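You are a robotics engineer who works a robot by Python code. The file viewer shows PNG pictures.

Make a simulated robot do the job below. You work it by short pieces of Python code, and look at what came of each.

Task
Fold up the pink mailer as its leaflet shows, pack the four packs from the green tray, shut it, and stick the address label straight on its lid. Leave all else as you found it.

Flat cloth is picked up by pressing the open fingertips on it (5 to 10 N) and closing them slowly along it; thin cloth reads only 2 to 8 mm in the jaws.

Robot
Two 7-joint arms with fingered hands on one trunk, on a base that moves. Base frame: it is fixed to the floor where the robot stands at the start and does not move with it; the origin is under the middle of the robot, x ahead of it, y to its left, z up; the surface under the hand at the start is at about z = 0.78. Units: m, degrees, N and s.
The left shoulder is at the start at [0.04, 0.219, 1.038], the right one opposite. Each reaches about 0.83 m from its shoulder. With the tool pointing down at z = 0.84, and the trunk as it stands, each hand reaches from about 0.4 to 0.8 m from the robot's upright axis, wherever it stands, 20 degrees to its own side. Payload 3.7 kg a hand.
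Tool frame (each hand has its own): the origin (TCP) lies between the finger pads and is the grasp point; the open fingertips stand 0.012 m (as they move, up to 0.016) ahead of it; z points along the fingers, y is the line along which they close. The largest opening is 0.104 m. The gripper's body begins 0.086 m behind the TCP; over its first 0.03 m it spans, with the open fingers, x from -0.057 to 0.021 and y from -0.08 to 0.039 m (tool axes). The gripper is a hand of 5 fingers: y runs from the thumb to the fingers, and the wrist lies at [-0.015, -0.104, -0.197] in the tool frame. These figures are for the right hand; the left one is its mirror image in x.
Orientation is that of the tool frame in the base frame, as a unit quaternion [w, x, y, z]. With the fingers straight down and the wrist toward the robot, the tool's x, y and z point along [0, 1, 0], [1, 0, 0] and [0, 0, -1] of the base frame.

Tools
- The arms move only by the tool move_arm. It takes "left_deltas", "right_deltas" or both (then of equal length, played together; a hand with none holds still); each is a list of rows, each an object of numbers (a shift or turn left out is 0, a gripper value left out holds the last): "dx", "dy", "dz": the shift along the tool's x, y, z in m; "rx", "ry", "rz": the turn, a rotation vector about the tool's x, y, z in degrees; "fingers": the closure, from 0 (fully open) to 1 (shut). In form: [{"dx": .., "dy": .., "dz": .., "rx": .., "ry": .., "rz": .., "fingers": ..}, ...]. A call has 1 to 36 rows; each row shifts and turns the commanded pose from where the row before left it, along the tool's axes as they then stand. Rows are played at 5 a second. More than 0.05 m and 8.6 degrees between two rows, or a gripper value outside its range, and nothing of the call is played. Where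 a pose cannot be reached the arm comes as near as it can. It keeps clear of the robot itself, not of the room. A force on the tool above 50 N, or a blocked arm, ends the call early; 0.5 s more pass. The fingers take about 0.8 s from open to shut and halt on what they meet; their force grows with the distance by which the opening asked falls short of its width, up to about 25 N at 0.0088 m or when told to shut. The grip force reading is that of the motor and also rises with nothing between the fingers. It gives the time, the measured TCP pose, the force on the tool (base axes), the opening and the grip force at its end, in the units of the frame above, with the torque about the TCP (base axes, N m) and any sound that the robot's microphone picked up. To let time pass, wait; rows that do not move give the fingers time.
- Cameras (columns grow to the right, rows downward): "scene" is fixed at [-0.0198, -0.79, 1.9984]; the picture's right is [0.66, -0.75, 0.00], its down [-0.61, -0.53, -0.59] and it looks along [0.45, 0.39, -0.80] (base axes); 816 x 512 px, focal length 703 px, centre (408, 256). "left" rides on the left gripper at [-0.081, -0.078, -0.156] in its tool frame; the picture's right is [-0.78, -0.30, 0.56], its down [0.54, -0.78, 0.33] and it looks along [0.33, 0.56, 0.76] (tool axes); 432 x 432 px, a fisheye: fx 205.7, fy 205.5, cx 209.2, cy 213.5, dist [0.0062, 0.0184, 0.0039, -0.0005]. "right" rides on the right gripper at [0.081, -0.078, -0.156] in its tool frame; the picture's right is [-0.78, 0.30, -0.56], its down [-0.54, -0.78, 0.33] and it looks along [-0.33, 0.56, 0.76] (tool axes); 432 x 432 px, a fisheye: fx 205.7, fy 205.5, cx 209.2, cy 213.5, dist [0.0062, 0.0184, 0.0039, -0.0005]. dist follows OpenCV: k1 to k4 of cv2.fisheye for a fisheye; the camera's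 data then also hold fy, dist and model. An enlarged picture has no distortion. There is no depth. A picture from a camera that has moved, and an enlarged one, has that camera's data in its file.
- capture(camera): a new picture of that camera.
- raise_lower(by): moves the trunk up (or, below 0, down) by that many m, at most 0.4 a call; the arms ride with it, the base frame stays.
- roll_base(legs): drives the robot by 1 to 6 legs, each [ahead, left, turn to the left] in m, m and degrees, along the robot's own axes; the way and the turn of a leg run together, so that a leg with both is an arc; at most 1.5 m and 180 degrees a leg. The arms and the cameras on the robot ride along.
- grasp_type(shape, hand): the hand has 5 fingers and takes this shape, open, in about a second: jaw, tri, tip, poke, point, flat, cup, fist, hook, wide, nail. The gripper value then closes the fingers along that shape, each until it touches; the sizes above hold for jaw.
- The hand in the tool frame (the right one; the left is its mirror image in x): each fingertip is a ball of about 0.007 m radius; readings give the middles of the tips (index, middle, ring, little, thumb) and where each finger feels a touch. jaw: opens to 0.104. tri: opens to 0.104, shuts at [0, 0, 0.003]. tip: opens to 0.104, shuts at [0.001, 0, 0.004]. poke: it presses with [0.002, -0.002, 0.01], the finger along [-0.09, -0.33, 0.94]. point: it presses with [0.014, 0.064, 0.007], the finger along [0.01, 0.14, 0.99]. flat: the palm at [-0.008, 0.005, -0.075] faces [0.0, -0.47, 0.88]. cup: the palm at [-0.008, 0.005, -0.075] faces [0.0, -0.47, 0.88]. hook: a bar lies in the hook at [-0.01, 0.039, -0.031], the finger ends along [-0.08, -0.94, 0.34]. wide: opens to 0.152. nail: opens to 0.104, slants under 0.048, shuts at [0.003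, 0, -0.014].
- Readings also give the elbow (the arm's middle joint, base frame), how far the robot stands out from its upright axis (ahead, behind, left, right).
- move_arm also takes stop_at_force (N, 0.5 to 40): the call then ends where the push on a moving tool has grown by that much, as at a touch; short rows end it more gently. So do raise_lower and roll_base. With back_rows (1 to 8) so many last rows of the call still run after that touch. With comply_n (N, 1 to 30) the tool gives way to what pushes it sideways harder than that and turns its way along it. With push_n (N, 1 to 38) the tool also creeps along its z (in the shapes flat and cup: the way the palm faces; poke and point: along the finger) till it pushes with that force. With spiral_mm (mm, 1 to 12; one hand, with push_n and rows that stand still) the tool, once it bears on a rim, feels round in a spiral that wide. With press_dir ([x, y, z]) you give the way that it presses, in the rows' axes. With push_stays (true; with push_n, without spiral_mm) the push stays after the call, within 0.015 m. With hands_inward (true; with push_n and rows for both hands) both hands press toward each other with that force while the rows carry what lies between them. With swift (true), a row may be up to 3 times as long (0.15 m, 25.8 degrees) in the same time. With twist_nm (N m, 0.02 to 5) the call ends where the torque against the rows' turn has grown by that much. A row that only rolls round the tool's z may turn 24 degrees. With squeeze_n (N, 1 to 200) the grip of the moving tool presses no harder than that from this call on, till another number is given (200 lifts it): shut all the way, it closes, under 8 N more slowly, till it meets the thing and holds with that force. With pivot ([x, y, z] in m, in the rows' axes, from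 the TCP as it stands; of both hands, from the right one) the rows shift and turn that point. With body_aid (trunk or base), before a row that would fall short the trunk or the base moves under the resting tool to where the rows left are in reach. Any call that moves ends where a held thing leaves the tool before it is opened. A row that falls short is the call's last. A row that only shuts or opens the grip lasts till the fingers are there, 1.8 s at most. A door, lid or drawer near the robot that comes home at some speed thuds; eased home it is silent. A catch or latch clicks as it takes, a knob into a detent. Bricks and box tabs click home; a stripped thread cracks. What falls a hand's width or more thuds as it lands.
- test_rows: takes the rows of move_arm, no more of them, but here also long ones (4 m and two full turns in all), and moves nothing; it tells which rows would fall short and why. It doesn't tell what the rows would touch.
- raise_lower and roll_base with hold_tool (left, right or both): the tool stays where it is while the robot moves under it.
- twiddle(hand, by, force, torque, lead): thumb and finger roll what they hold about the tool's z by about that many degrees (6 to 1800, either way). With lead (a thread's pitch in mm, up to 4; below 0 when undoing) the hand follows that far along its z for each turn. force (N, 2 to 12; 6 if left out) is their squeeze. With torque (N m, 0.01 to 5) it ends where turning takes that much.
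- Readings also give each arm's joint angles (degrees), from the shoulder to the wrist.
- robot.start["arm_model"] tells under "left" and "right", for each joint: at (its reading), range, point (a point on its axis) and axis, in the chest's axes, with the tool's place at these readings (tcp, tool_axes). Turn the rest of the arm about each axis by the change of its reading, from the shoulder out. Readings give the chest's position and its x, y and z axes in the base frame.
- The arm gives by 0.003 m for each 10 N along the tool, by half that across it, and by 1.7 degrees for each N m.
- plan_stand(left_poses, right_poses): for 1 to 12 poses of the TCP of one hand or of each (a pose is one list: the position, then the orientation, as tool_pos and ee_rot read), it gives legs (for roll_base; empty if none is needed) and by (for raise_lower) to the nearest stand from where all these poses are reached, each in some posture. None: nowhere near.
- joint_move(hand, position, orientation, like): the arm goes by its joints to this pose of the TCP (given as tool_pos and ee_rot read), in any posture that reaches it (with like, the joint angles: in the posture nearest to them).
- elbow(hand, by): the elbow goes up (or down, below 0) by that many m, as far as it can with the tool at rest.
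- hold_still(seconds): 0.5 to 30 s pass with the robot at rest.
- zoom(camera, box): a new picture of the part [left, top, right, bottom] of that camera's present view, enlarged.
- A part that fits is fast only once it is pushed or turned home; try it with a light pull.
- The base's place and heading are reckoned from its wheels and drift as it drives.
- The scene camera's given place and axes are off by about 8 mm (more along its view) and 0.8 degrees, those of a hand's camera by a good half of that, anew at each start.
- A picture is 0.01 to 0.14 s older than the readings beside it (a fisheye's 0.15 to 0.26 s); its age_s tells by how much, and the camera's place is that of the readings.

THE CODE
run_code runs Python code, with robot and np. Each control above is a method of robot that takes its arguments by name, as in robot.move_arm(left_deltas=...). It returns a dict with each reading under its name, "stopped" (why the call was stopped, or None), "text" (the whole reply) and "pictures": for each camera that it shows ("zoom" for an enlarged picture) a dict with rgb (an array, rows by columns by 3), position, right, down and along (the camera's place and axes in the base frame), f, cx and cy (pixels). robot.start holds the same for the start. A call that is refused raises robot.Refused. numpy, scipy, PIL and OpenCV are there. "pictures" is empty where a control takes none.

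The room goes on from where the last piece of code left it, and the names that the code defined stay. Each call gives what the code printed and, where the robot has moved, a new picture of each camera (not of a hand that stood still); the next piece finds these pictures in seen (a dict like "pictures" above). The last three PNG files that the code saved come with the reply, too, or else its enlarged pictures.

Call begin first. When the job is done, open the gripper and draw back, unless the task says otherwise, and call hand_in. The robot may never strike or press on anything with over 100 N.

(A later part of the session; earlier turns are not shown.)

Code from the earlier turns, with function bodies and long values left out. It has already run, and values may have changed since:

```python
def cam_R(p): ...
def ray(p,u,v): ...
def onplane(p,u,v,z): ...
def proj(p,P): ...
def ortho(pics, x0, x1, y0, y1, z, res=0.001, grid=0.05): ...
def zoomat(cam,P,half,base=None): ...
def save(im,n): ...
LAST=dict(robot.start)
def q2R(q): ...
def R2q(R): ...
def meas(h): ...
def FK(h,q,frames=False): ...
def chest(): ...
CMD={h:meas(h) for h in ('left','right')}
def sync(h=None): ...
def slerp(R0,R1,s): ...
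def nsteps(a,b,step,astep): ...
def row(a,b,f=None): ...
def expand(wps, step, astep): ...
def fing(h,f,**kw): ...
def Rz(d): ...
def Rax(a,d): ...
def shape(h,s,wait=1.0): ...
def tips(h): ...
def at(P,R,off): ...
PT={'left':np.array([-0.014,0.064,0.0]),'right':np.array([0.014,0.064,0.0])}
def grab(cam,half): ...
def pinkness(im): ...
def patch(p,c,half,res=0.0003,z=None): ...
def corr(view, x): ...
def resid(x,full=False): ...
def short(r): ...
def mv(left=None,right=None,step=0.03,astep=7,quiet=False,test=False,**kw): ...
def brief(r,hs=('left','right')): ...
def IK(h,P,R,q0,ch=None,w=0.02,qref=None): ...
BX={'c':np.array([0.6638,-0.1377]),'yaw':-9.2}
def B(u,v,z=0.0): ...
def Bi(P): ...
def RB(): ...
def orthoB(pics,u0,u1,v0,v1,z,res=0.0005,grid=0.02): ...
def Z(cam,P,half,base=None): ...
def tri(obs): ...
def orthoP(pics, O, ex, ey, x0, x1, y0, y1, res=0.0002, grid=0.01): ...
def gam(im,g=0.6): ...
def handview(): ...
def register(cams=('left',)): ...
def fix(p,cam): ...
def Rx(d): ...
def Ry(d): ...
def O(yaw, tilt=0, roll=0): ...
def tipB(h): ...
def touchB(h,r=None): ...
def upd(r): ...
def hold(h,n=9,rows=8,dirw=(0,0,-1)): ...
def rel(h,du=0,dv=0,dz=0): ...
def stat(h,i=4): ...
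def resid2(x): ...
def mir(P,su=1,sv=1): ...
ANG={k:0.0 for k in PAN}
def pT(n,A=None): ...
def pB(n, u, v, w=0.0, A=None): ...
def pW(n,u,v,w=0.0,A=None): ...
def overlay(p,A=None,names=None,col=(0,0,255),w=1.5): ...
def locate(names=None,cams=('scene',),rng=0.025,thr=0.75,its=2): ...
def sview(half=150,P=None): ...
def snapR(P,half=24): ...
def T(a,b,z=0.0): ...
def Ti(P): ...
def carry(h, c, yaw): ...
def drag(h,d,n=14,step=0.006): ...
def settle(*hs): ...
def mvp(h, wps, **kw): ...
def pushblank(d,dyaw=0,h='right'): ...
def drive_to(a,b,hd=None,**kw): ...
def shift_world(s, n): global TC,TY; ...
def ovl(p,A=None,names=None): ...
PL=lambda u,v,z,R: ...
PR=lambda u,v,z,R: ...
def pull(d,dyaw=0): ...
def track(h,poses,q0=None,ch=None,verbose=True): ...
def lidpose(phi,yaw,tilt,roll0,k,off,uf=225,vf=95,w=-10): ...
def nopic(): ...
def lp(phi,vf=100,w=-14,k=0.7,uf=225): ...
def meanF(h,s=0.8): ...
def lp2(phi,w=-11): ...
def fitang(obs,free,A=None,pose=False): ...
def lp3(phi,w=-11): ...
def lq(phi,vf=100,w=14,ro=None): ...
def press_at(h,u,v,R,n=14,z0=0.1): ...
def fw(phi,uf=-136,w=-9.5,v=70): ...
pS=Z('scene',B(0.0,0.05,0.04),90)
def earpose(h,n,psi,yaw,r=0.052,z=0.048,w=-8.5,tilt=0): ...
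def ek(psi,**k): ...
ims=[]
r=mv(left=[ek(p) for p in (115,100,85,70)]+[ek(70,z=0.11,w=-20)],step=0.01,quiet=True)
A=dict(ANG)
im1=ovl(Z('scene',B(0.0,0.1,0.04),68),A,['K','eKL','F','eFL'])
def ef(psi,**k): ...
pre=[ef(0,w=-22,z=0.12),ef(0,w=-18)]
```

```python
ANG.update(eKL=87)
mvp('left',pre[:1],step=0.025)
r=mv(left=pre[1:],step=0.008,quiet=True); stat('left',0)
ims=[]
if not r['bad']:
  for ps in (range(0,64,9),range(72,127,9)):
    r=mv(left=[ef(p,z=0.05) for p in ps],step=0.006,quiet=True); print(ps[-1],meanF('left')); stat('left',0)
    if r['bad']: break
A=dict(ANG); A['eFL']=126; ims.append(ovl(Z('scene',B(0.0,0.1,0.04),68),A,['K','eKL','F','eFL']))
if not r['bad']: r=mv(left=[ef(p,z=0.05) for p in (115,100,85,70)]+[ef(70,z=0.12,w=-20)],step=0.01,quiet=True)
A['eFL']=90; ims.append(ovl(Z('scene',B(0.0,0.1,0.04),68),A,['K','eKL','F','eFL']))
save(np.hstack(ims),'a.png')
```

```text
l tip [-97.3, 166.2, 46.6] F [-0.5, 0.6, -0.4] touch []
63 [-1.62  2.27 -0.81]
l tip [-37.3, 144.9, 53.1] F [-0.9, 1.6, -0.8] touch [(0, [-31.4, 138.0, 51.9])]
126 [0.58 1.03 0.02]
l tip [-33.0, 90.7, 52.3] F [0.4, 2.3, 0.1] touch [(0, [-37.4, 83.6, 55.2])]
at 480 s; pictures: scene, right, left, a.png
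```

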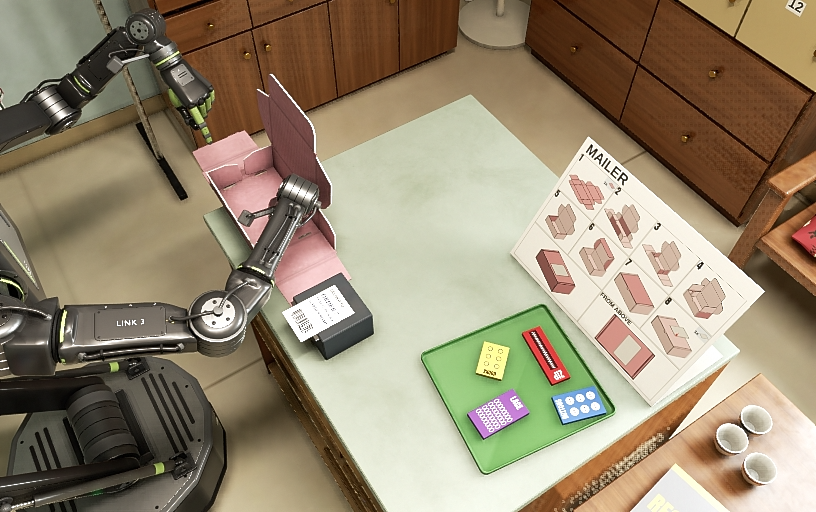

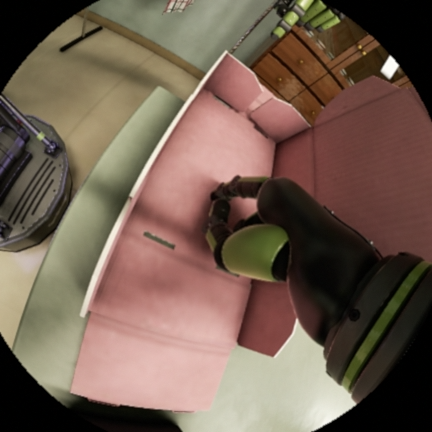

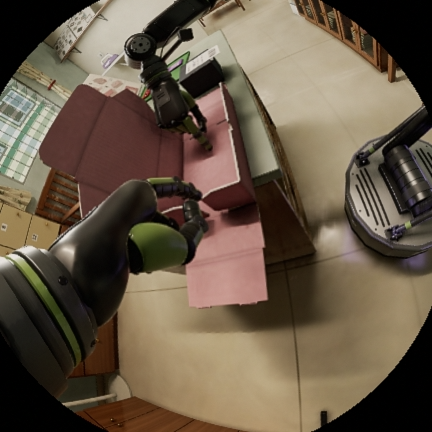

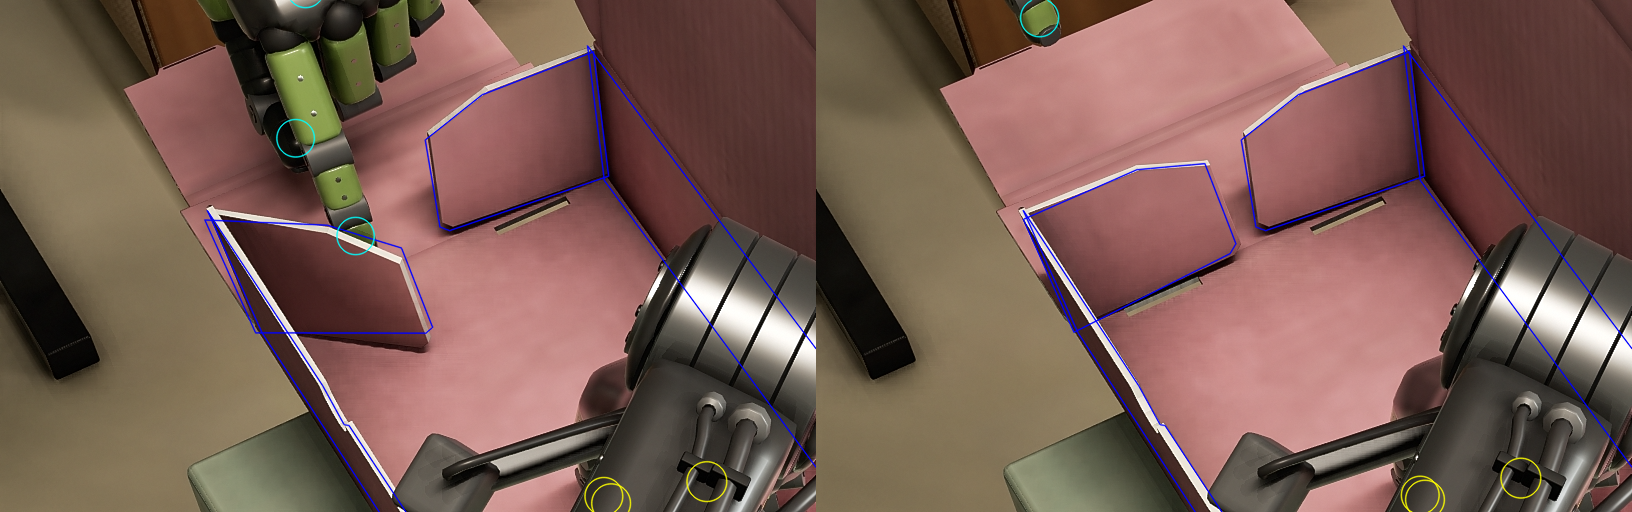

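```python
ANG.update(eFL=90,F=87)
mv(right=[rel('right',0,0,0.03),rel('right',-0.01,-0.01,0.12),PR(-0.02,-0.2,0.14,O(55,0))],step=0.02,quiet=True); settle('right','left')
Rl=O(-84,-10)
r=mv(left=[PL(-0.01,0.1,0.13,Rl)],quiet=True)
press_at('left',-0.006,-0.005,Rl,12,0.12)
def ekR(psi,**k): return earpose('right','eKR',psi,np.interp(psi,[0,60,130],[55,52,45]),**k)
def efR(psi,**k): return earpose('right','eFR',psi,np.interp(psi,[0,40,90,130],[45,60,85,90]),**k)
pre=[ekR(0,r=0.095,w=-16,z=0.12),ekR(0,r=0.092,w=-16),ekR(0,r=0.058,w=-14)]
mv(right=pre+[ekR(p) for p in range(0,131,10)],test=True)
track('right',pre+[ekR(p) for p in (60,126)]+[efR(p) for p in (0,60,126)])
save(ovl(Z('scene',B(0.0,-0.04,0.05),100)),'a.png')
```

```text
t=491.9 stop=stopped in row 9 (left hand): the force on the tool changed by as much as was asked; the commanded pose now li
 l p=[0.5358, 0.1688, 0.7989] err=[-0.2, -0.2, 10.6] 0.4d F=[0.0, -0.5, 2.0] gap=0.0001 grip=0.0 q=[63, 18, -47, 70, 72, -90, -45]
  left_touch: [[-0.0117, 0.0659, 0.0055], None, None, None, None]
l tip [-5.8, -4.3, 9.4] F [0.1, -0.5, 2.0] touch [(0, [-4.1, -5.9, 3.1])]
t=493.7 stop=
 l p=[0.5353, 0.1686, 0.7985] err=[0.0, 0.0, 0.0] 0.0d F=[0.6, 2.9, 13.2] gap=0.0001 grip=0.0 q=[62, 18, -46, 69, 73, -89, -46]
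  left_mean force: [-0.09, 2.31, 9.74]
  left_still pressing with: 12
  left_touch: [[-0.0136, 0.0686, 0.0053], None, None, None, None]
  right_mean force: [0.04, 0.16, -0.03]
every row is in reach
right fingertips at the last pose, as now bent (base frame): [[0.528, 0.02, 0.829], [0.479, -0.037, 0.887], [0.485, -0.051, 0.893], [0.491, -0.061, 0.897], [0.499, 0.007, 0.856]]
[ 77  35 -52  57  87 -80 -39] err 0 mm 0 d elbow [-0.25 -0.41  0.23] wrist [ 0.03 -0.36  0.32]
[ 68  35 -49  60  84 -75 -41] err 0 mm 0 d elbow [-0.26 -0.41  0.19] wrist [ 0.02 -0.36  0.24]
[ 67  33 -51  63  82 -73 -36] err 0 mm 0 d elbow [-0.26 -0.4   0.18] wrist [ 0.02 -0.32  0.24]
[ 64  42 -55  86  81 -69 -18] err 0 mm 0 d elbow [-0.29 -0.44  0.18] wrist [-0.04 -0.3   0.25]
[ 67  39 -62  93  71 -67   2] err 0 mm 0 d elbow [-0.27 -0.43  0.19] wrist [-0.07 -0.23  0.25]
[ 57  64 -57 121  75 -62   7] err 0 mm 0 d elbow [-0.38 -0.52  0.2 ] wrist [-0.18 -0.3   0.24]
[ 63  48 -56  92  93 -73 -35] err 0 mm 0 d elbow [-0.31 -0.47  0.19] wrist [-0.07 -0.31  0.25]
[ 69  33 -58  74  97 -82 -55] err 0 mm 0 d elbow [-0.25 -0.4   0.19] wrist [-0.   -0.26  0.25]
at 494 s; pictures: scene, right, left, a.png
```

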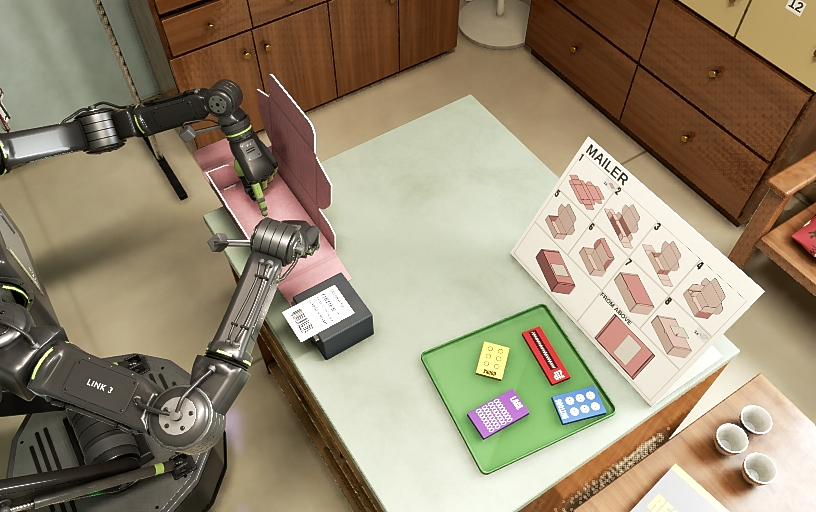

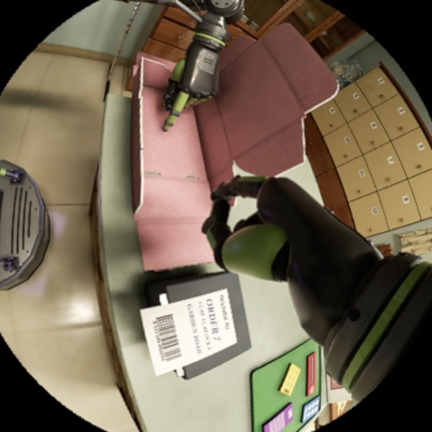

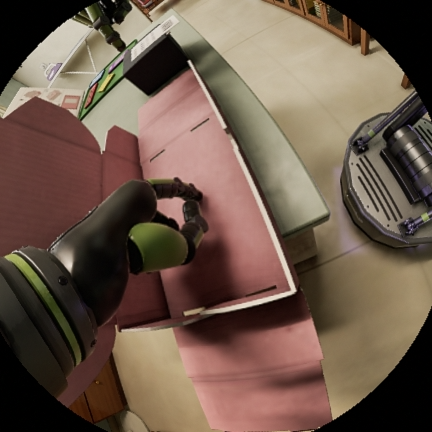

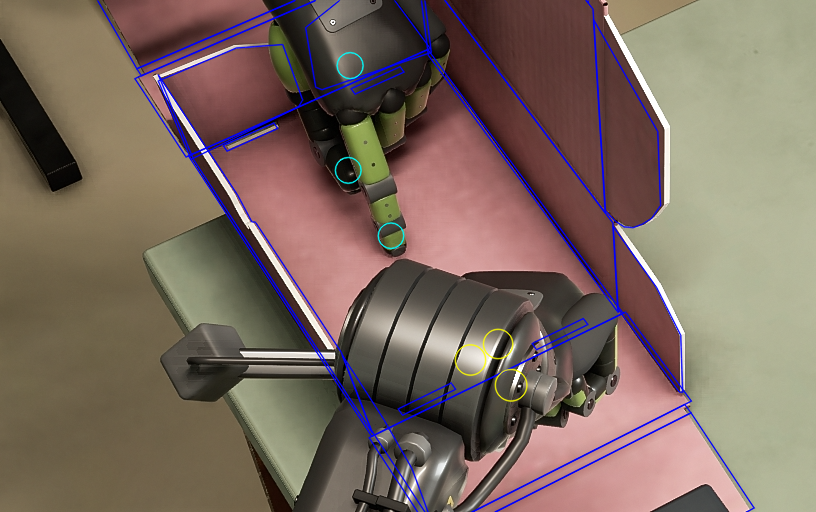

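```python
ANG.update(K=85,F=86)
pre=[ekR(0,r=0.095,w=-16,z=0.12),ekR(0,r=0.092,w=-16),ekR(0,r=0.058,w=-14)]
r=mvp('right',pre[:1],step=0.02)
r=mv(right=pre[1:],step=0.006,stop_at_force=3,quiet=True); stat('right',0)
assert not r['bad']
for ps in (range(0,64,9),range(72,127,9)):
    r=mv(right=[ekR(p) for p in ps],step=0.006,quiet=True); print(ps[-1],meanF('right')); stat('right',0)
    assert not r['bad']
r=mv(right=[ekR(p) for p in (115,100,85,70)]+[ekR(70,z=0.11,w=-20)],step=0.01,quiet=True)
r=mvp('right',[efR(0,w=-22,z=0.12)],step=0.025)
A=dict(ANG); A['eKR']=88; ims=[ovl(Z('scene',B(0.0,-0.1,0.04),68),A,['K','eKR','F','eFR'])]
r=mv(right=[efR(0,w=-18)],step=0.008,quiet=True); stat('right',0)
for ps in (range(0,64,9),range(72,127,9)):
    r=mv(right=[efR(p,z=0.05) for p in ps],step=0.006,quiet=True); print(ps[-1],meanF('right')); stat('right',0)
    assert not r['bad']
r=mv(right=[efR(p,z=0.05) for p in (115,100,85,70)]+[efR(70,z=0.12,w=-20),PR(-0.15,-0.24,0.16,O(40,0))],step=0.012,quiet=True)
A['eFR']=90; ims.append(ovl(Z('scene',B(0.0,-0.1,0.04),68),A,['K','eKR','F','eFR']))
save(np.hstack(ims),'a.png')
```

```text
r tip [92.7, -170.1, 46.9] F [-0.4, 0.9, 0.2] touch []
63 [ 0.43 -1.08 -0.18]
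r tip [36.3, -144.1, 51.7] F [0.6, -1.6, -0.8] touch [(0, [33.2, -138.2, 53.3])]
126 [-0.29 -0.75  0.3 ]
r tip [30.6, -87.9, 51.6] F [0.4, -0.3, -0.2] touch [(0, [31.4, -81.3, 54.5])]
r tip [-99.6, -165.3, 48.2] F [-0.2, 0.3, -0.1] touch []
63 [-0.66 -0.85 -0.01]
r tip [-35.3, -145.0, 52.6] F [-0.3, -0.7, 0.2] touch [(0, [-29.9, -138.3, 55.2])]
126 [ 0.11 -1.13 -0.02]
r tip [-30.8, -87.7, 55.3] F [0.7, -1.3, -0.6] touch [(0, [-34.6, -81.4, 57.4])]
at 535 s; pictures: scene, right, left, a.png
```

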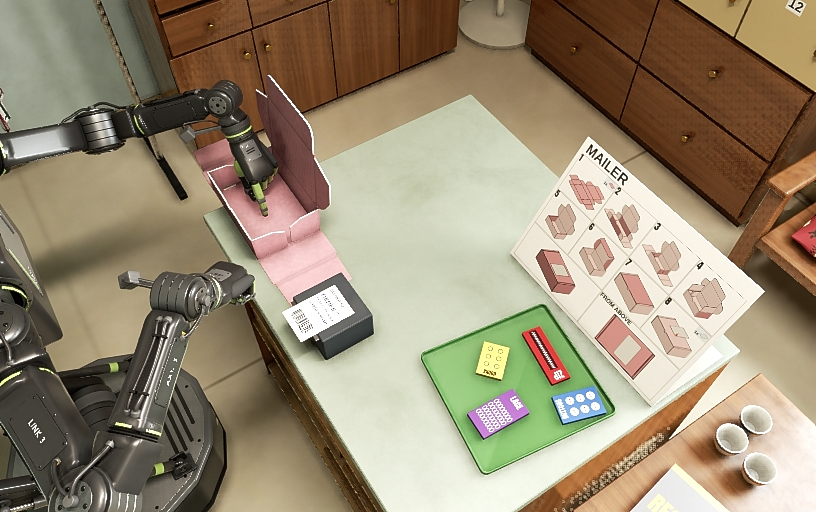

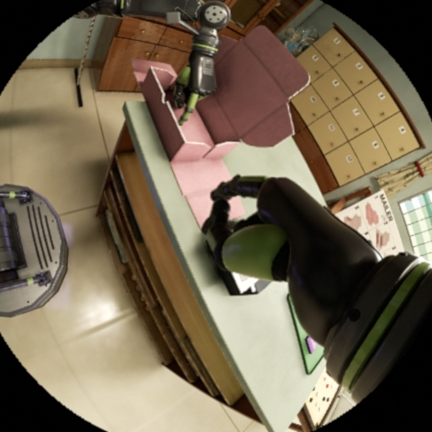

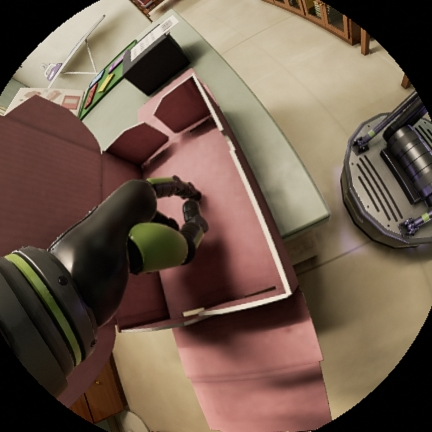

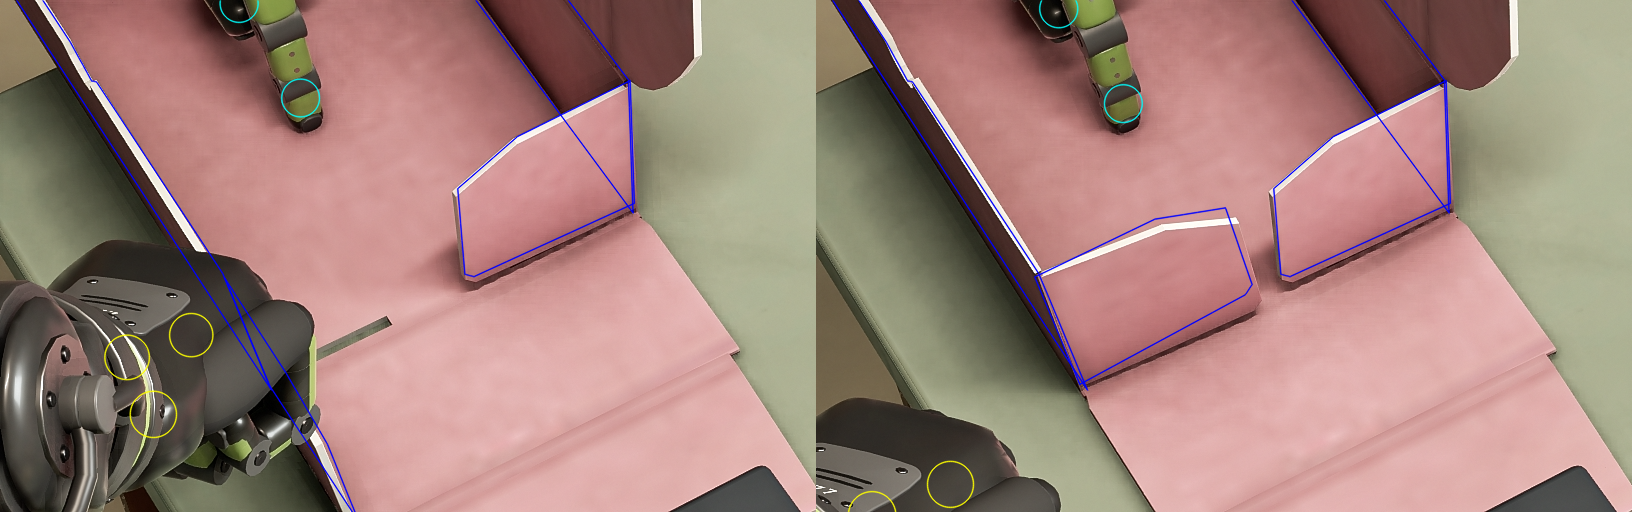

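```python
ANG.update(eKR=88,eFR=86,K=86.5,F=88)
Rl=CMD['left'][1]
mv(left=[rel('left',0,0,0.03),rel('left',0,0.005,0.13),PL(-0.03,0.24,0.15,O(-65,10))],step=0.02,quiet=True); settle('left','right')
shape('left','jaw',1.0)
mv(right=[PR(-0.02,-0.1,0.14,O(70,-5))],quiet=True)
Rr=O(84,-10); press_at('right',-0.006,-0.003,Rr,15,0.13)
def side(h,al,ga,rho=None,w=-9.0,dth=0.0,u0=-0.02,tau=None,f=None):
    s=1 if h=='left' else -1; n='L' if s==1 else 'R'
    A=dict(ANG); A['S'+n]=al; A['r'+n]=ga/2; A['I'+n]=ga/2
    if rho is None: rho=np.interp(ga,[0,110,180],[50,50,42])
    Pf=pB('I'+n,u0*1000,s*(193+rho),w,A)
    t=al+ga
    if tau is None: tau=np.interp(t,[0,60,112,180,200,225,250,270],[45,35,27,27,16,3,-6,-10])
    yaw=-s*np.interp(t,[0,40,100],[65,75,90])
    if f is None:
        vt=0.1245+dth+np.interp(ga,[0,50,75,95],[0.1,0.04,0.012,0.0])
        d=(vt-s*Pf[1])/np.cos(np.radians(tau)); f=float(np.clip((0.1185-d)/0.104,0,1)) if al>=89.9 and ga>40 else 0.0
    R=O(yaw,tau); off=[-s*0.006,0.059-0.052*f,0.004]
    return (at(B(*Pf),R,off),R,f)
SEQ=[(a,min(a*0.5,22)) for a in range(0,91,10)]+[(90,g) for g in range(30,181,10)]
pre=[side('left',0,0,rho=95,w=40),side('left',0,0,rho=95,w=-22),side('left',0,0,rho=52,w=-22)]
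track('left',[p[:2] for p in pre+[side('left',*x) for x in SEQ[::4]+SEQ[-1:]]])
print([round(side('left',*x)[2],2) for x in SEQ])
mv(left=pre+[side('left',*x) for x in SEQ],test=True)
save(ovl(Z('scene',B(0.0,0.08,0.05),100)),'a.png')
```

```text
t=551.0 stop=stopped in row 8 (right hand): the force on the tool changed by as much as was asked; the commanded pose now l
 r p=[0.5053, 0.0466, 0.8003] err=[0.7, -0.0, 12.0] 0.5d F=[0.0, -0.7, 0.8] gap=0.0 grip=0.1 q=[78, 19, -75, 66, 92, -75, -41]
  right_touch: [[0.0117, 0.0655, 0.0061], None, None, None, None]
r tip [-5.8, -4.2, 10.1] F [0.2, -0.7, 0.8] touch [(0, [-3.3, -2.8, 3.3])]
t=552.8 stop=
 r p=[0.5061, 0.0485, 0.7983] err=[0.0, 0.0, 0.0] 0.0d F=[-1.2, -3.8, 14.8] gap=0.0 grip=0.0 q=[77, 20, -74, 66, 93, -74, -42]
  left_mean force: [0.16, -0.01, 0.15]
  right_mean force: [-0.95, -2.65, 11.77]
  right_still pressing with: 15
  right_touch: [[0.0125, 0.0679, 0.0054], None, None, None, None]
[ 30  37  10  55 107 -92 -85] err 0 mm 0 d elbow [-0.37  0.39  0.06] wrist [-0.11  0.53  0.07]
[ 33  33  12  42 101 -95 -97] err 0 mm 0 d elbow [-0.35  0.38  0.06] wrist [-0.11  0.53  0.01]
[ 26  30  11  54 103 -89 -92] err 0 mm 0 d elbow [-0.37  0.36  0.03] wrist [-0.11  0.49  0.01]
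[ 26  30  10  58 104 -88 -89] err 0 mm 0 d elbow [-0.38  0.36  0.03] wrist [-0.11  0.49  0.02]
[ 44  39 -12  61 110 -94 -76] err 0 mm 0 d elbow [-0.32  0.4   0.11] wrist [-0.04  0.46  0.16]
[ 58  36 -28  63 111 -94 -70] err 0 mm 0 d elbow [-0.28  0.38  0.14] wrist [0.   0.37 0.23]
[ 57  32 -32  69 108 -87 -65] err 0 mm 0 d elbow [-0.27  0.36  0.14] wrist [0.   0.31 0.23]
[ 55  30 -33  69 106 -84 -66] err 0 mm 0 d elbow [-0.27  0.35  0.12] wrist [0.   0.28 0.2 ]
[ 66  31 -53  73  98 -82 -56] err 0 mm 0 d elbow [-0.25  0.35  0.17] wrist [0.   0.22 0.24]
[ 73  30 -64  73  93 -84 -52] err 0 mm 0 d elbow [-0.24  0.34  0.2 ] wrist [0.   0.18 0.25]
[ 74  30 -65  73  92 -84 -51] err 0 mm 0 d elbow [-0.24  0.34  0.2 ] wrist [0.   0.18 0.25]
[0.0, 0.0, 0.0, 0.0, 0.0, 0.0, 0.0, 0.0, 0.0, 0.0, 0.0, 0.0, 0.23, 0.28, 0.34, 0.39, 0.42, 0.47, 0.5, 0.54, 0.59, 0.64, 0.7, 0.76, 0.83, 0.9]
every row is in reach
left fingertips at the last pose, as now bent (base frame): [[0.513, 0.171, 0.803], [0.528, 0.166, 0.801], [0.546, 0.161, 0.804], [0.56, 0.156, 0.824], [0.548, 0.281, 0.824]]
at 553 s; pictures: scene, right, left, a.png
```

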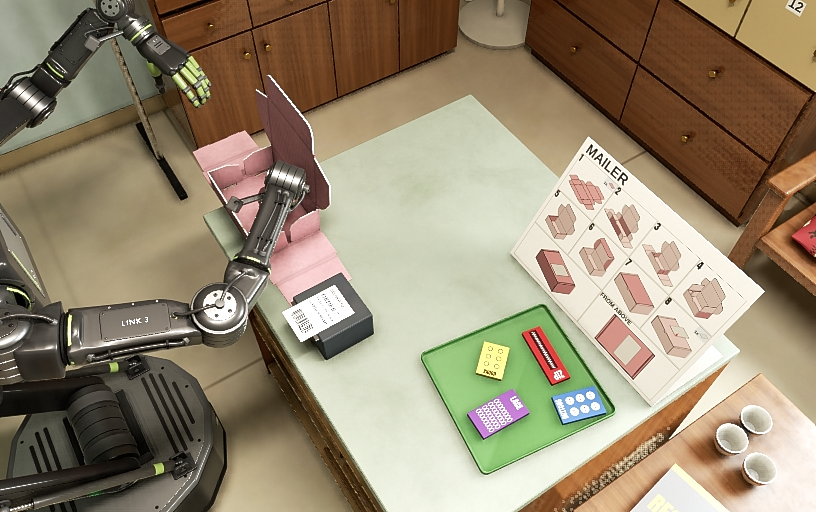

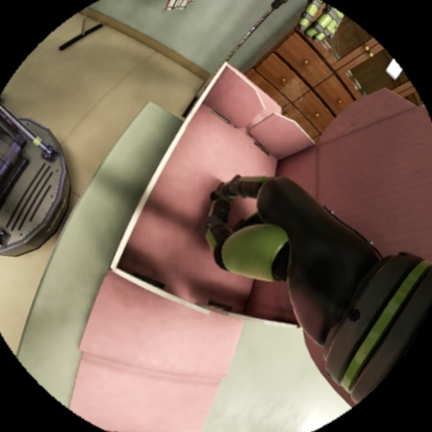

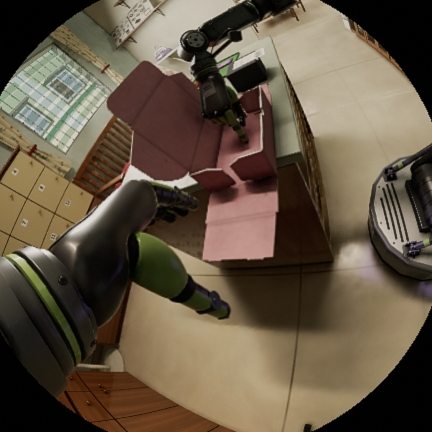

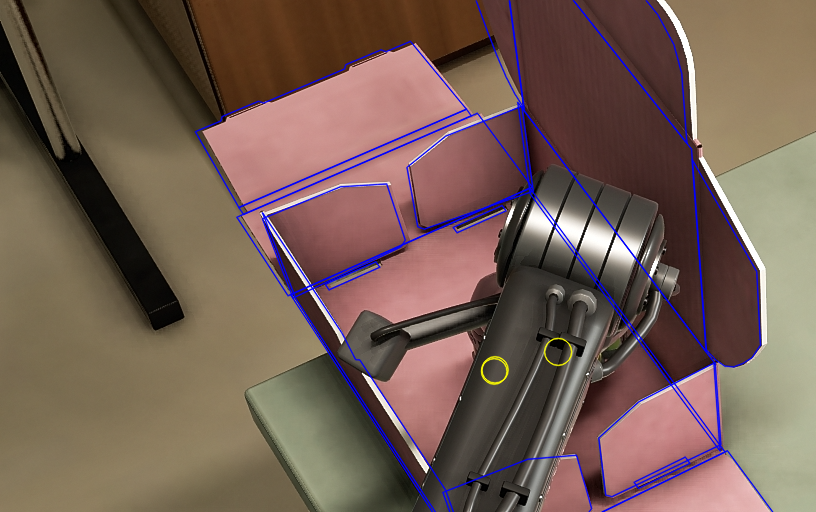

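```python
def tl(h): return [(j,t) for j,t in enumerate(touchB(h) or []) if t]
r=mvp('left',pre[:1],step=0.025)
r=mv(left=pre[1:],step=0.008,stop_at_force=3,quiet=True); stat('left',0)
assert not r['bad']
ims=[]
for sq in (SEQ[0:5],SEQ[5:10]):
    r=mv(left=[side('left',*x) for x in sq],step=0.007,quiet=True); print(sq[-1],meanF('left'),tl('left'),LAST['left_fingertips'][0])
    A=dict(ANG); A['SL']=sq[-1][0]; A['rL']=A['IL']=sq[-1][1]/2
    ims.append(ovl(Z('left',B(0,0.13,0.07),80),A,['SL','rL','IL']))
    assert not r['bad']
ims.append(ovl(Z('right',B(0,0.11,0.07),70),A,['SL','rL','IL']))
save(np.hstack(ims),'a.png'); save(ovl(Z('scene',B(0.0,0.1,0.07),80),A,['SL','rL','IL']),'b.png')
```

```text
t=559.5 stop=stopped in row 13 (left hand): the force on the tool changed by as much as was asked; the commanded pose now l
 l p=[0.5621, 0.4141, 0.7202] err=[2.8, 14.9, 0.4] 0.5d F=[0.7, -0.7, 0.0] gap=0.1014 grip=0.1 q=[26, 35, 4, 52, 112, -87, -95]
  left_touch: [None, [0.0076, 0.072, -0.009], None, None, None]
  right_still pressing with: 15
  right_touch: [[0.0136, 0.0678, 0.0057], None, None, None, None]
l tip [-21.1, 261.5, -20.4] F [0.9, -0.5, 0.0] touch [(1, [-8.9, 266.1, -1.5])]
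Traceback (most recent call last):
  File "code66", line 4, in <module>
    assert not r['bad']
           ^^^^^^^^^^^^
AssertionError
at 560 s; pictures: scene, left
```

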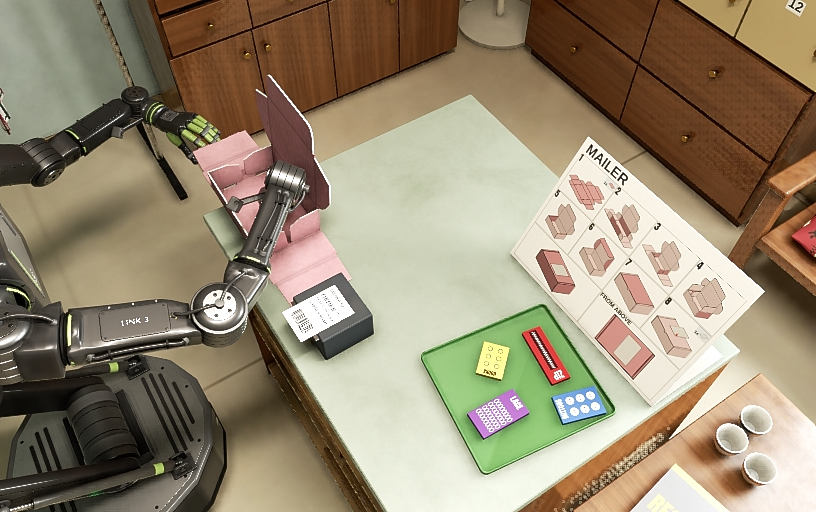

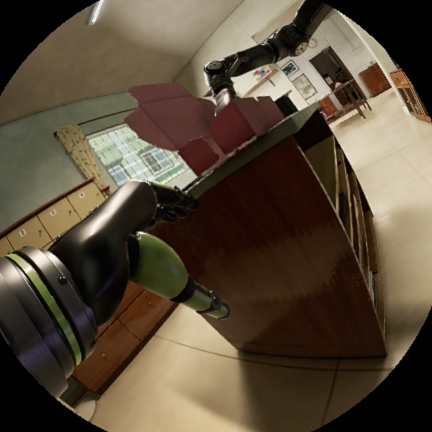

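```python
def sd(h,al,ga,**k):
    t=al+ga
    k.setdefault('w',float(np.interp(t,[0,30,60,90],[-40,-25,-13,-9])))
    if al<89.9: k.setdefault('rho',float(np.interp(t,[0,40,100],[40,44,50])))
    return side(h,al,ga,**k)
mv(left=[rel('left',0,0.012,0),rel('left',0,0.012,-0.03)],step=0.008,quiet=True); settle('left')
r=mv(left=[side('left',0,0,rho=42,w=-50)],step=0.006,stop_at_force=3,quiet=True); stat('left',0)
assert not r['bad']
ims=[]
for sq in (SEQ[0:5],SEQ[5:10]):
    r=mv(left=[sd('left',*x) for x in sq],step=0.007,quiet=True); print(sq[-1],meanF('left'),tl('left'),LAST['left_fingertips'][0])
    A=dict(ANG); A['SL']=sq[-1][0]; A['rL']=A['IL']=sq[-1][1]/2
    ims.append(ovl(Z('left',B(0,0.13,0.07),80),A,['SL','rL','IL']))
    assert not r['bad']
ims.append(ovl(Z('right',B(0,0.11,0.07),70),A,['SL','rL','IL']))
save(np.hstack(ims),'a.png'); save(ovl(Z('scene',B(0.0,0.1,0.07),80),A,['SL','rL','IL']),'b.png')
```

```text
l tip [-19.7, 235.7, -48.6] F [-0.0, 0.5, -0.5] touch []
(40, 20.0) [ 0.21  0.57 -1.04] [(1, [-3.2, 210.6, 105.8])] [-0.0055, 0.0579, 0.0035]
(90, 22) [0.15 2.01 0.16] [(1, [-6.4, 100.2, 123.1])] [-0.0057, 0.0585, 0.0024]
at 575 s; pictures: scene, right, left, a.png, b.png
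```

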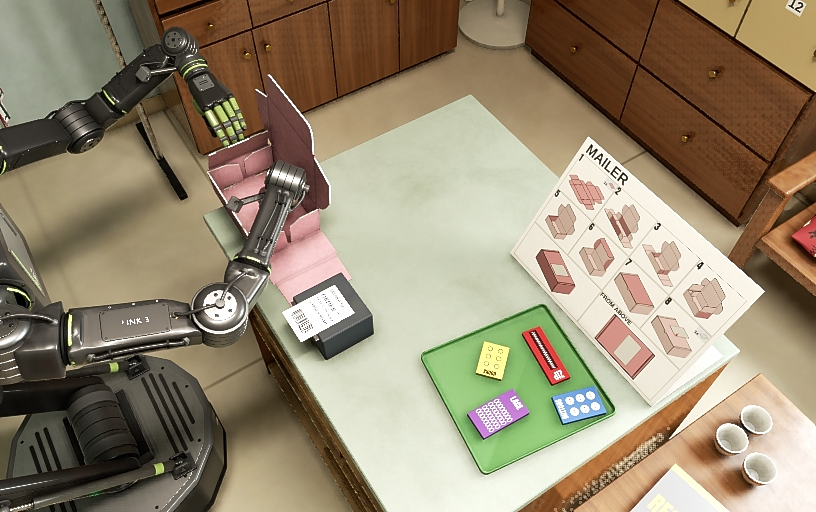

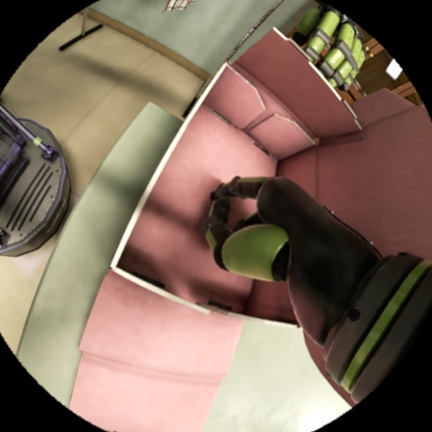

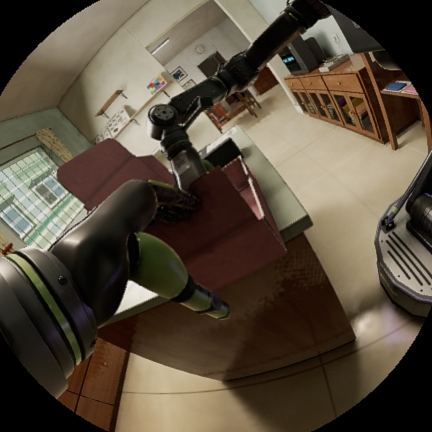

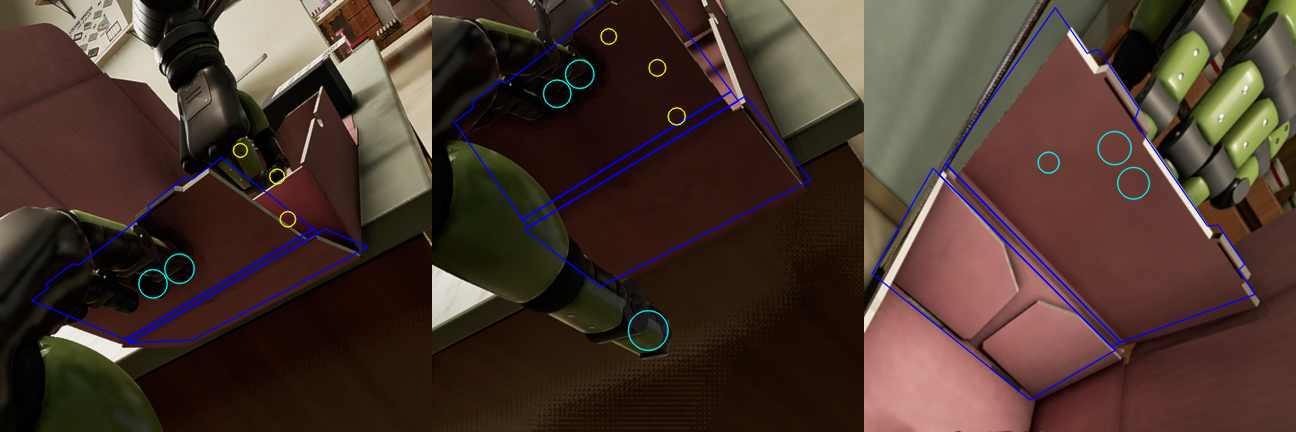

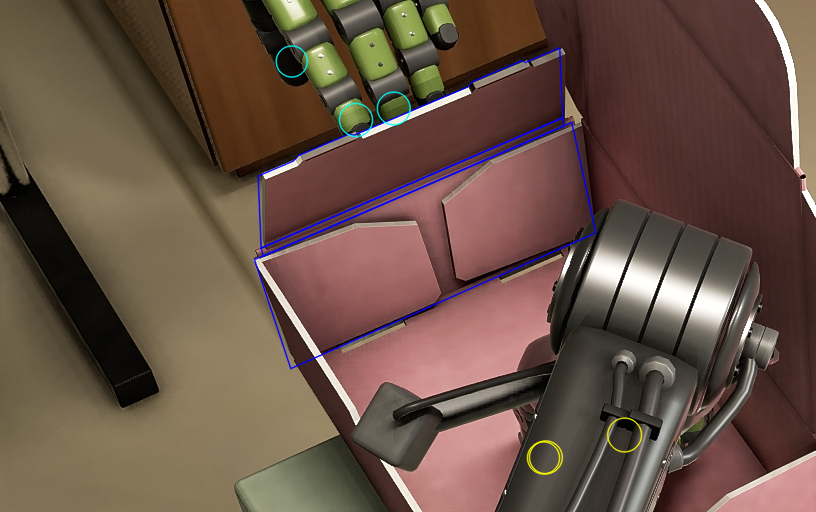

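```python
ims=[]
for gs in (range(30,71,10),range(80,111,10)):
    r=mv(left=[sd('left',90,g) for g in gs],step=0.005,quiet=True); print(gs[-1],meanF('left'),tl('left'),LAST['left_finger_gap'],LAST['left_grip_force'],tipB('left')[[0,1,4]].tolist())
    A=dict(ANG); A['SL']=90; A['rL']=A['IL']=gs[-1]/2
    ims.append(ovl(Z('left',B(-0.03,0.11,0.06),60),A,['SL','rL','IL']))
    assert not r['bad']
ims.append(ovl(Z('right',B(0,0.11,0.06),60),A,['SL','rL','IL']))
save(np.hstack(ims),'a.png'); save(ovl(Z('scene',B(0.0,0.1,0.07),68),A,['SL','rL','IL']),'b.png')
```

```text
70 [0.05 1.32 1.14] [(1, [-4.9, 64.9, 97.2])] 0.0683 0.1 [[-18.9, 70.2, 103.9], [-1.8, 69.7, 103.9], [-13.6, 145.4, 65.8]]
110 [0.59 2.96 3.04] [(0, [-18.1, 62.9, 62.7]), (4, [-12.9, 121.6, 50.4])] 0.054 4.3 [[-19.1, 62.6, 68.0], [-1.9, 60.6, 70.2], [-12.8, 127.9, 50.3]]
at 582 s; pictures: scene, right, left, a.png, b.png
```

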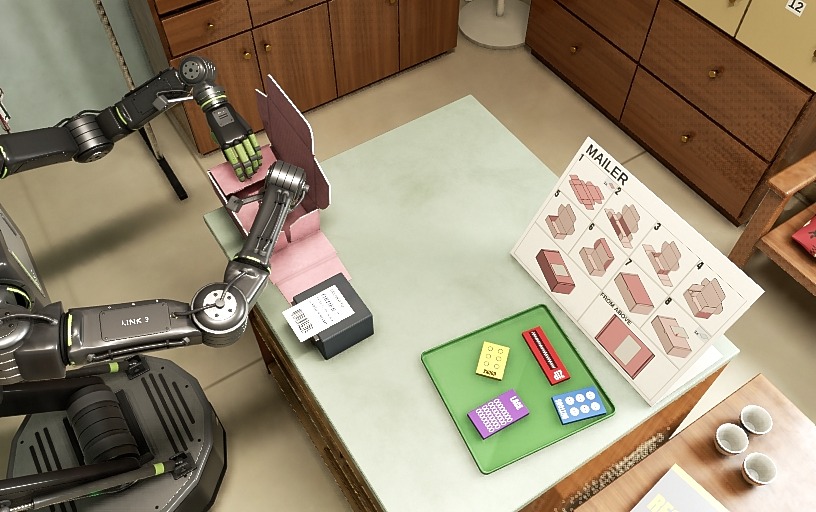

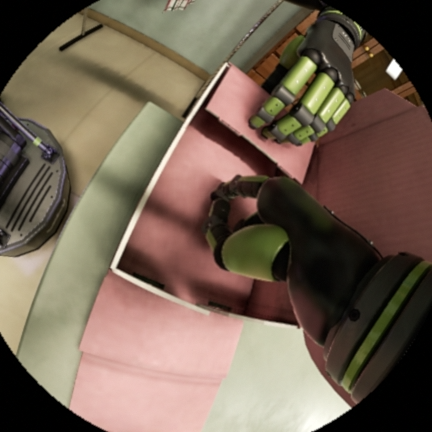

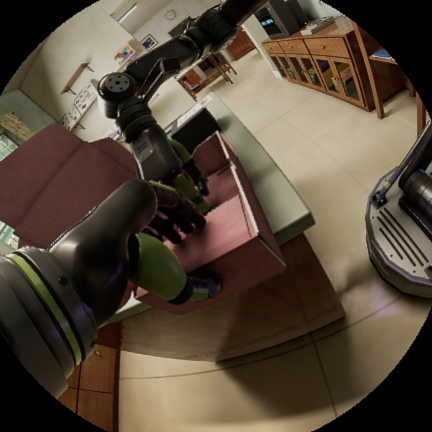

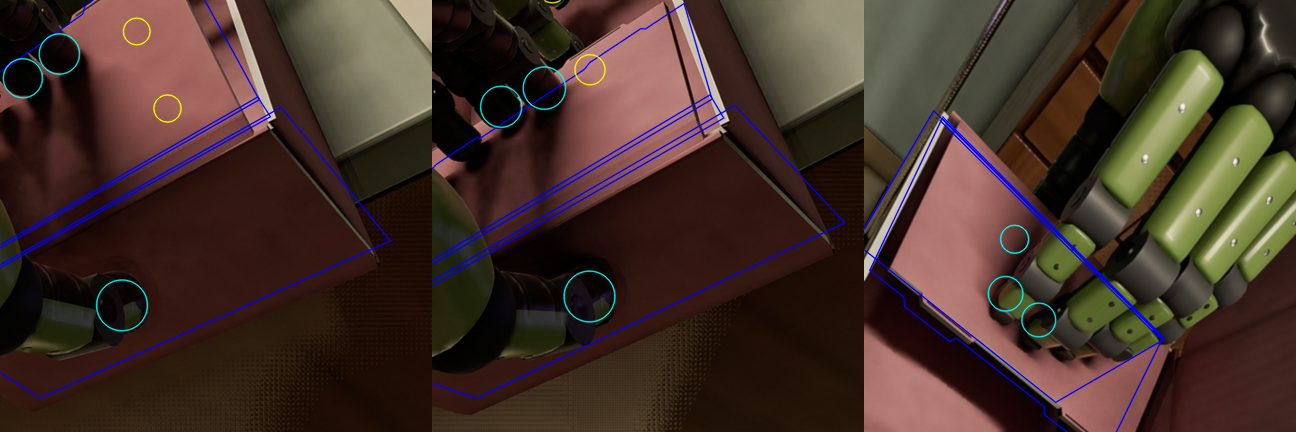

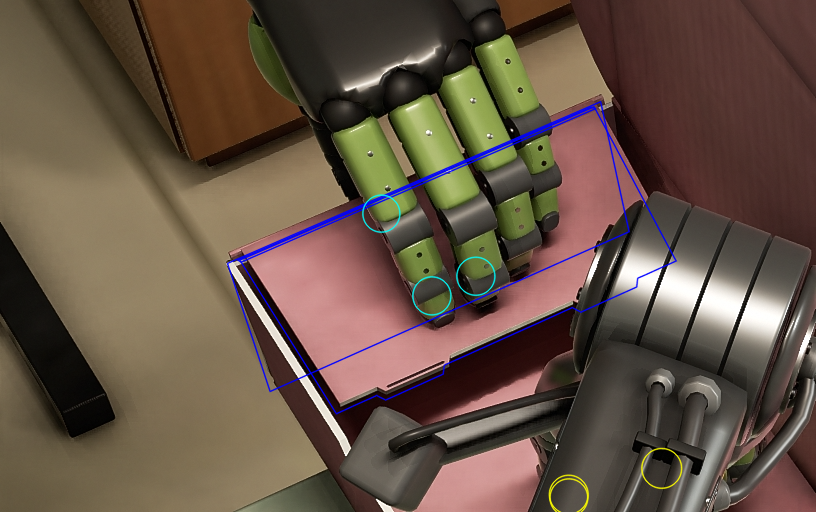

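```python
ims=[]
for gs in (range(115,141,5),range(145,166,5)):
    r=mv(left=[sd('left',90,g,dth=0.002) for g in gs],step=0.004,quiet=True); print(gs[-1],meanF('left'),tl('left'),LAST['left_finger_gap'],LAST['left_grip_force'],tipB('left')[[0,1,4]].tolist(),[k for k in r if 'sound' in k or 'hear' in k])
    A=dict(ANG); A['SL']=90; A['rL']=A['IL']=gs[-1]/2
    ims.append(ovl(Z('right',B(0,0.11,0.04),55),A,['SL','rL','IL']))
    assert not r['bad']
ims.append(Z('left',B(-0.04,0.11,0.06),50)['rgb'])
save(np.hstack(ims),'a.png'); save(ovl(Z('scene',B(0.0,0.1,0.05),68),A,['base']),'b.png')
```

```text
140 [-0.05  3.67  4.23] [(0, [-18.4, 77.8, 42.2]), (2, [17.0, 78.0, 44.1]), (4, [-12.7, 120.9, 46.8])] 0.0403 2.4 [[-18.3, 73.7, 46.7], [-1.2, 71.7, 47.7], [-12.3, 126.2, 46.1]] []
165 [-0.04  5.    5.73] [(0, [-18.9, 96.4, 34.6]), (4, [-13.1, 122.0, 41.6])] 0.0264 6.9 [[-18.2, 91.5, 36.9], [-1.0, 89.7, 36.5], [-12.8, 128.0, 42.0]] []
at 587 s; pictures: scene, left, a.png, b.png
```

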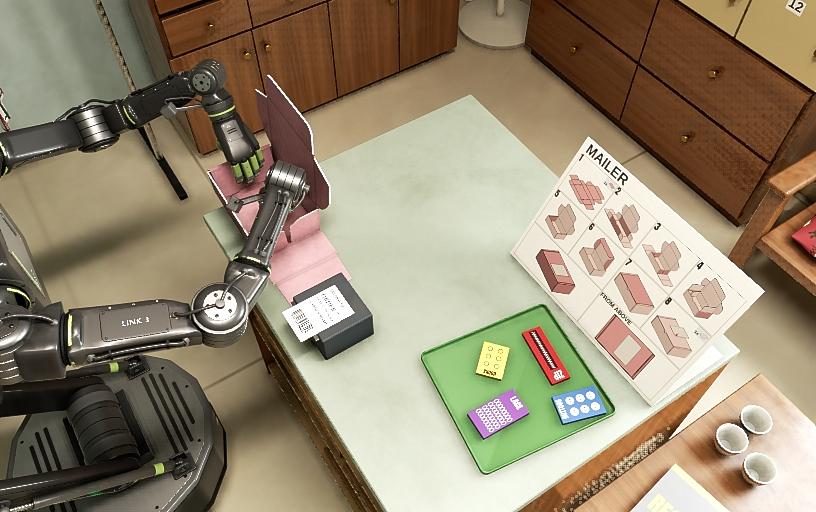

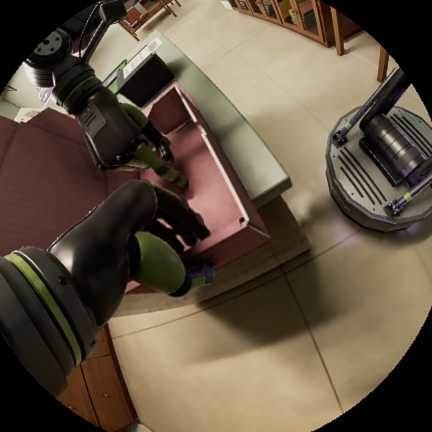

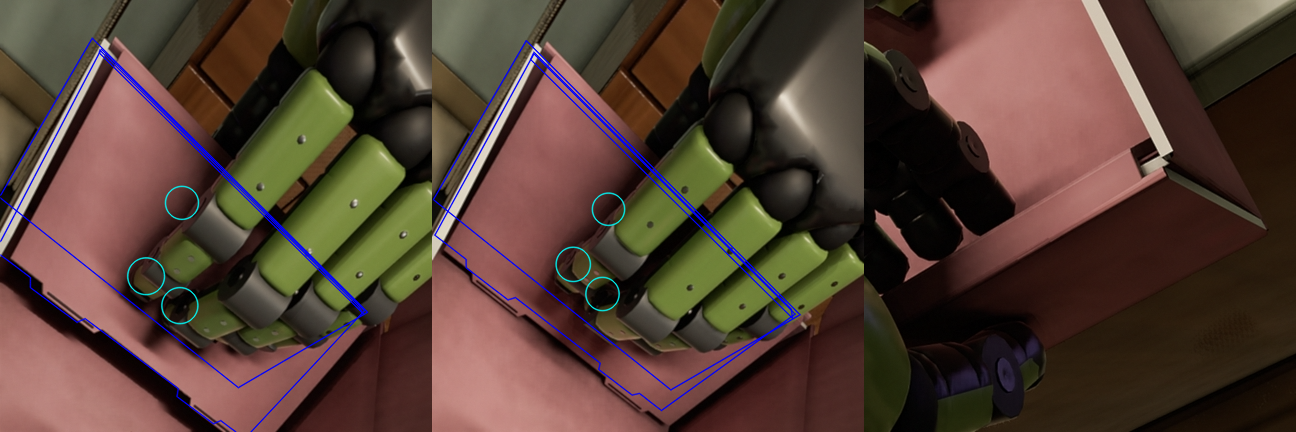

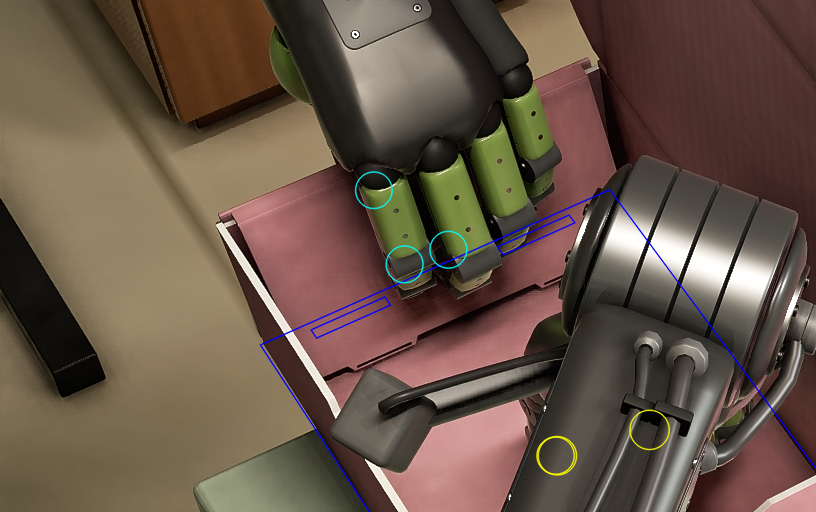

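```python
def extra(r): return {k:v for k,v in r.items() if any(s in k for s in('sound','hear','click','microphone'))}
for g in (170,175,180):
    P,R,f=sd('left',90,g,dth=0.0)
    r=mv(left=[(P+RB()@[0,0.003,0.002],R,f)],step=0.002,quiet=True); e=extra(r); print(g,round(f,2),meanF('left'),tl('left'),LAST['left_finger_gap'],LAST['left_grip_force'],tipB('left')[[0,1,4]].tolist(),e,[l for l in r['text'].split('\n') if 'lick' in l])
    assert not r['bad']
save(np.hstack([Z('right',B(0,0.11,0.03),50)['rgb'],Z('left',B(-0.04,0.11,0.06),50)['rgb']]),'a.png'); save(ovl(Z('scene',B(0.0,0.1,0.05),68),A,['base']),'b.png')
```

```text
170 0.83 [1.32 0.67 2.98] [(0, [-19.5, 99.0, 33.5]), (1, [-0.6, 99.0, 31.9]), (2, [13.9, 100.1, 35.8]), (4, [-13.0, 121.2, 40.8])] 0.022 12.2 [[-18.9, 94.2, 35.5], [-2.7, 93.1, 36.1], [-12.4, 126.9, 39.9]] {} []
175 0.87 [ 0.48 -0.77  4.17] [(0, [-17.9, 99.8, 34.7]), (1, [0.7, 97.8, 29.7]), (2, [13.7, 100.7, 36.0]), (4, [-13.5, 122.4, 40.5])] 0.0195 15.3 [[-19.2, 95.2, 36.1], [-2.3, 93.7, 35.5], [-13.7, 127.4, 40.3]] {} []
180 0.9 [ 0.12 -3.32  6.61] [(0, [-18.3, 100.3, 34.0]), (1, [1.9, 99.2, 29.7]), (2, [15.5, 101.5, 37.0]), (4, [-12.2, 123.3, 41.0])] 0.0175 20.6 [[-18.2, 97.1, 35.8], [-1.5, 95.8, 35.4], [-11.9, 126.6, 40.4]] {} []
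at 592 s; pictures: scene, right, left, a.png, b.png
```

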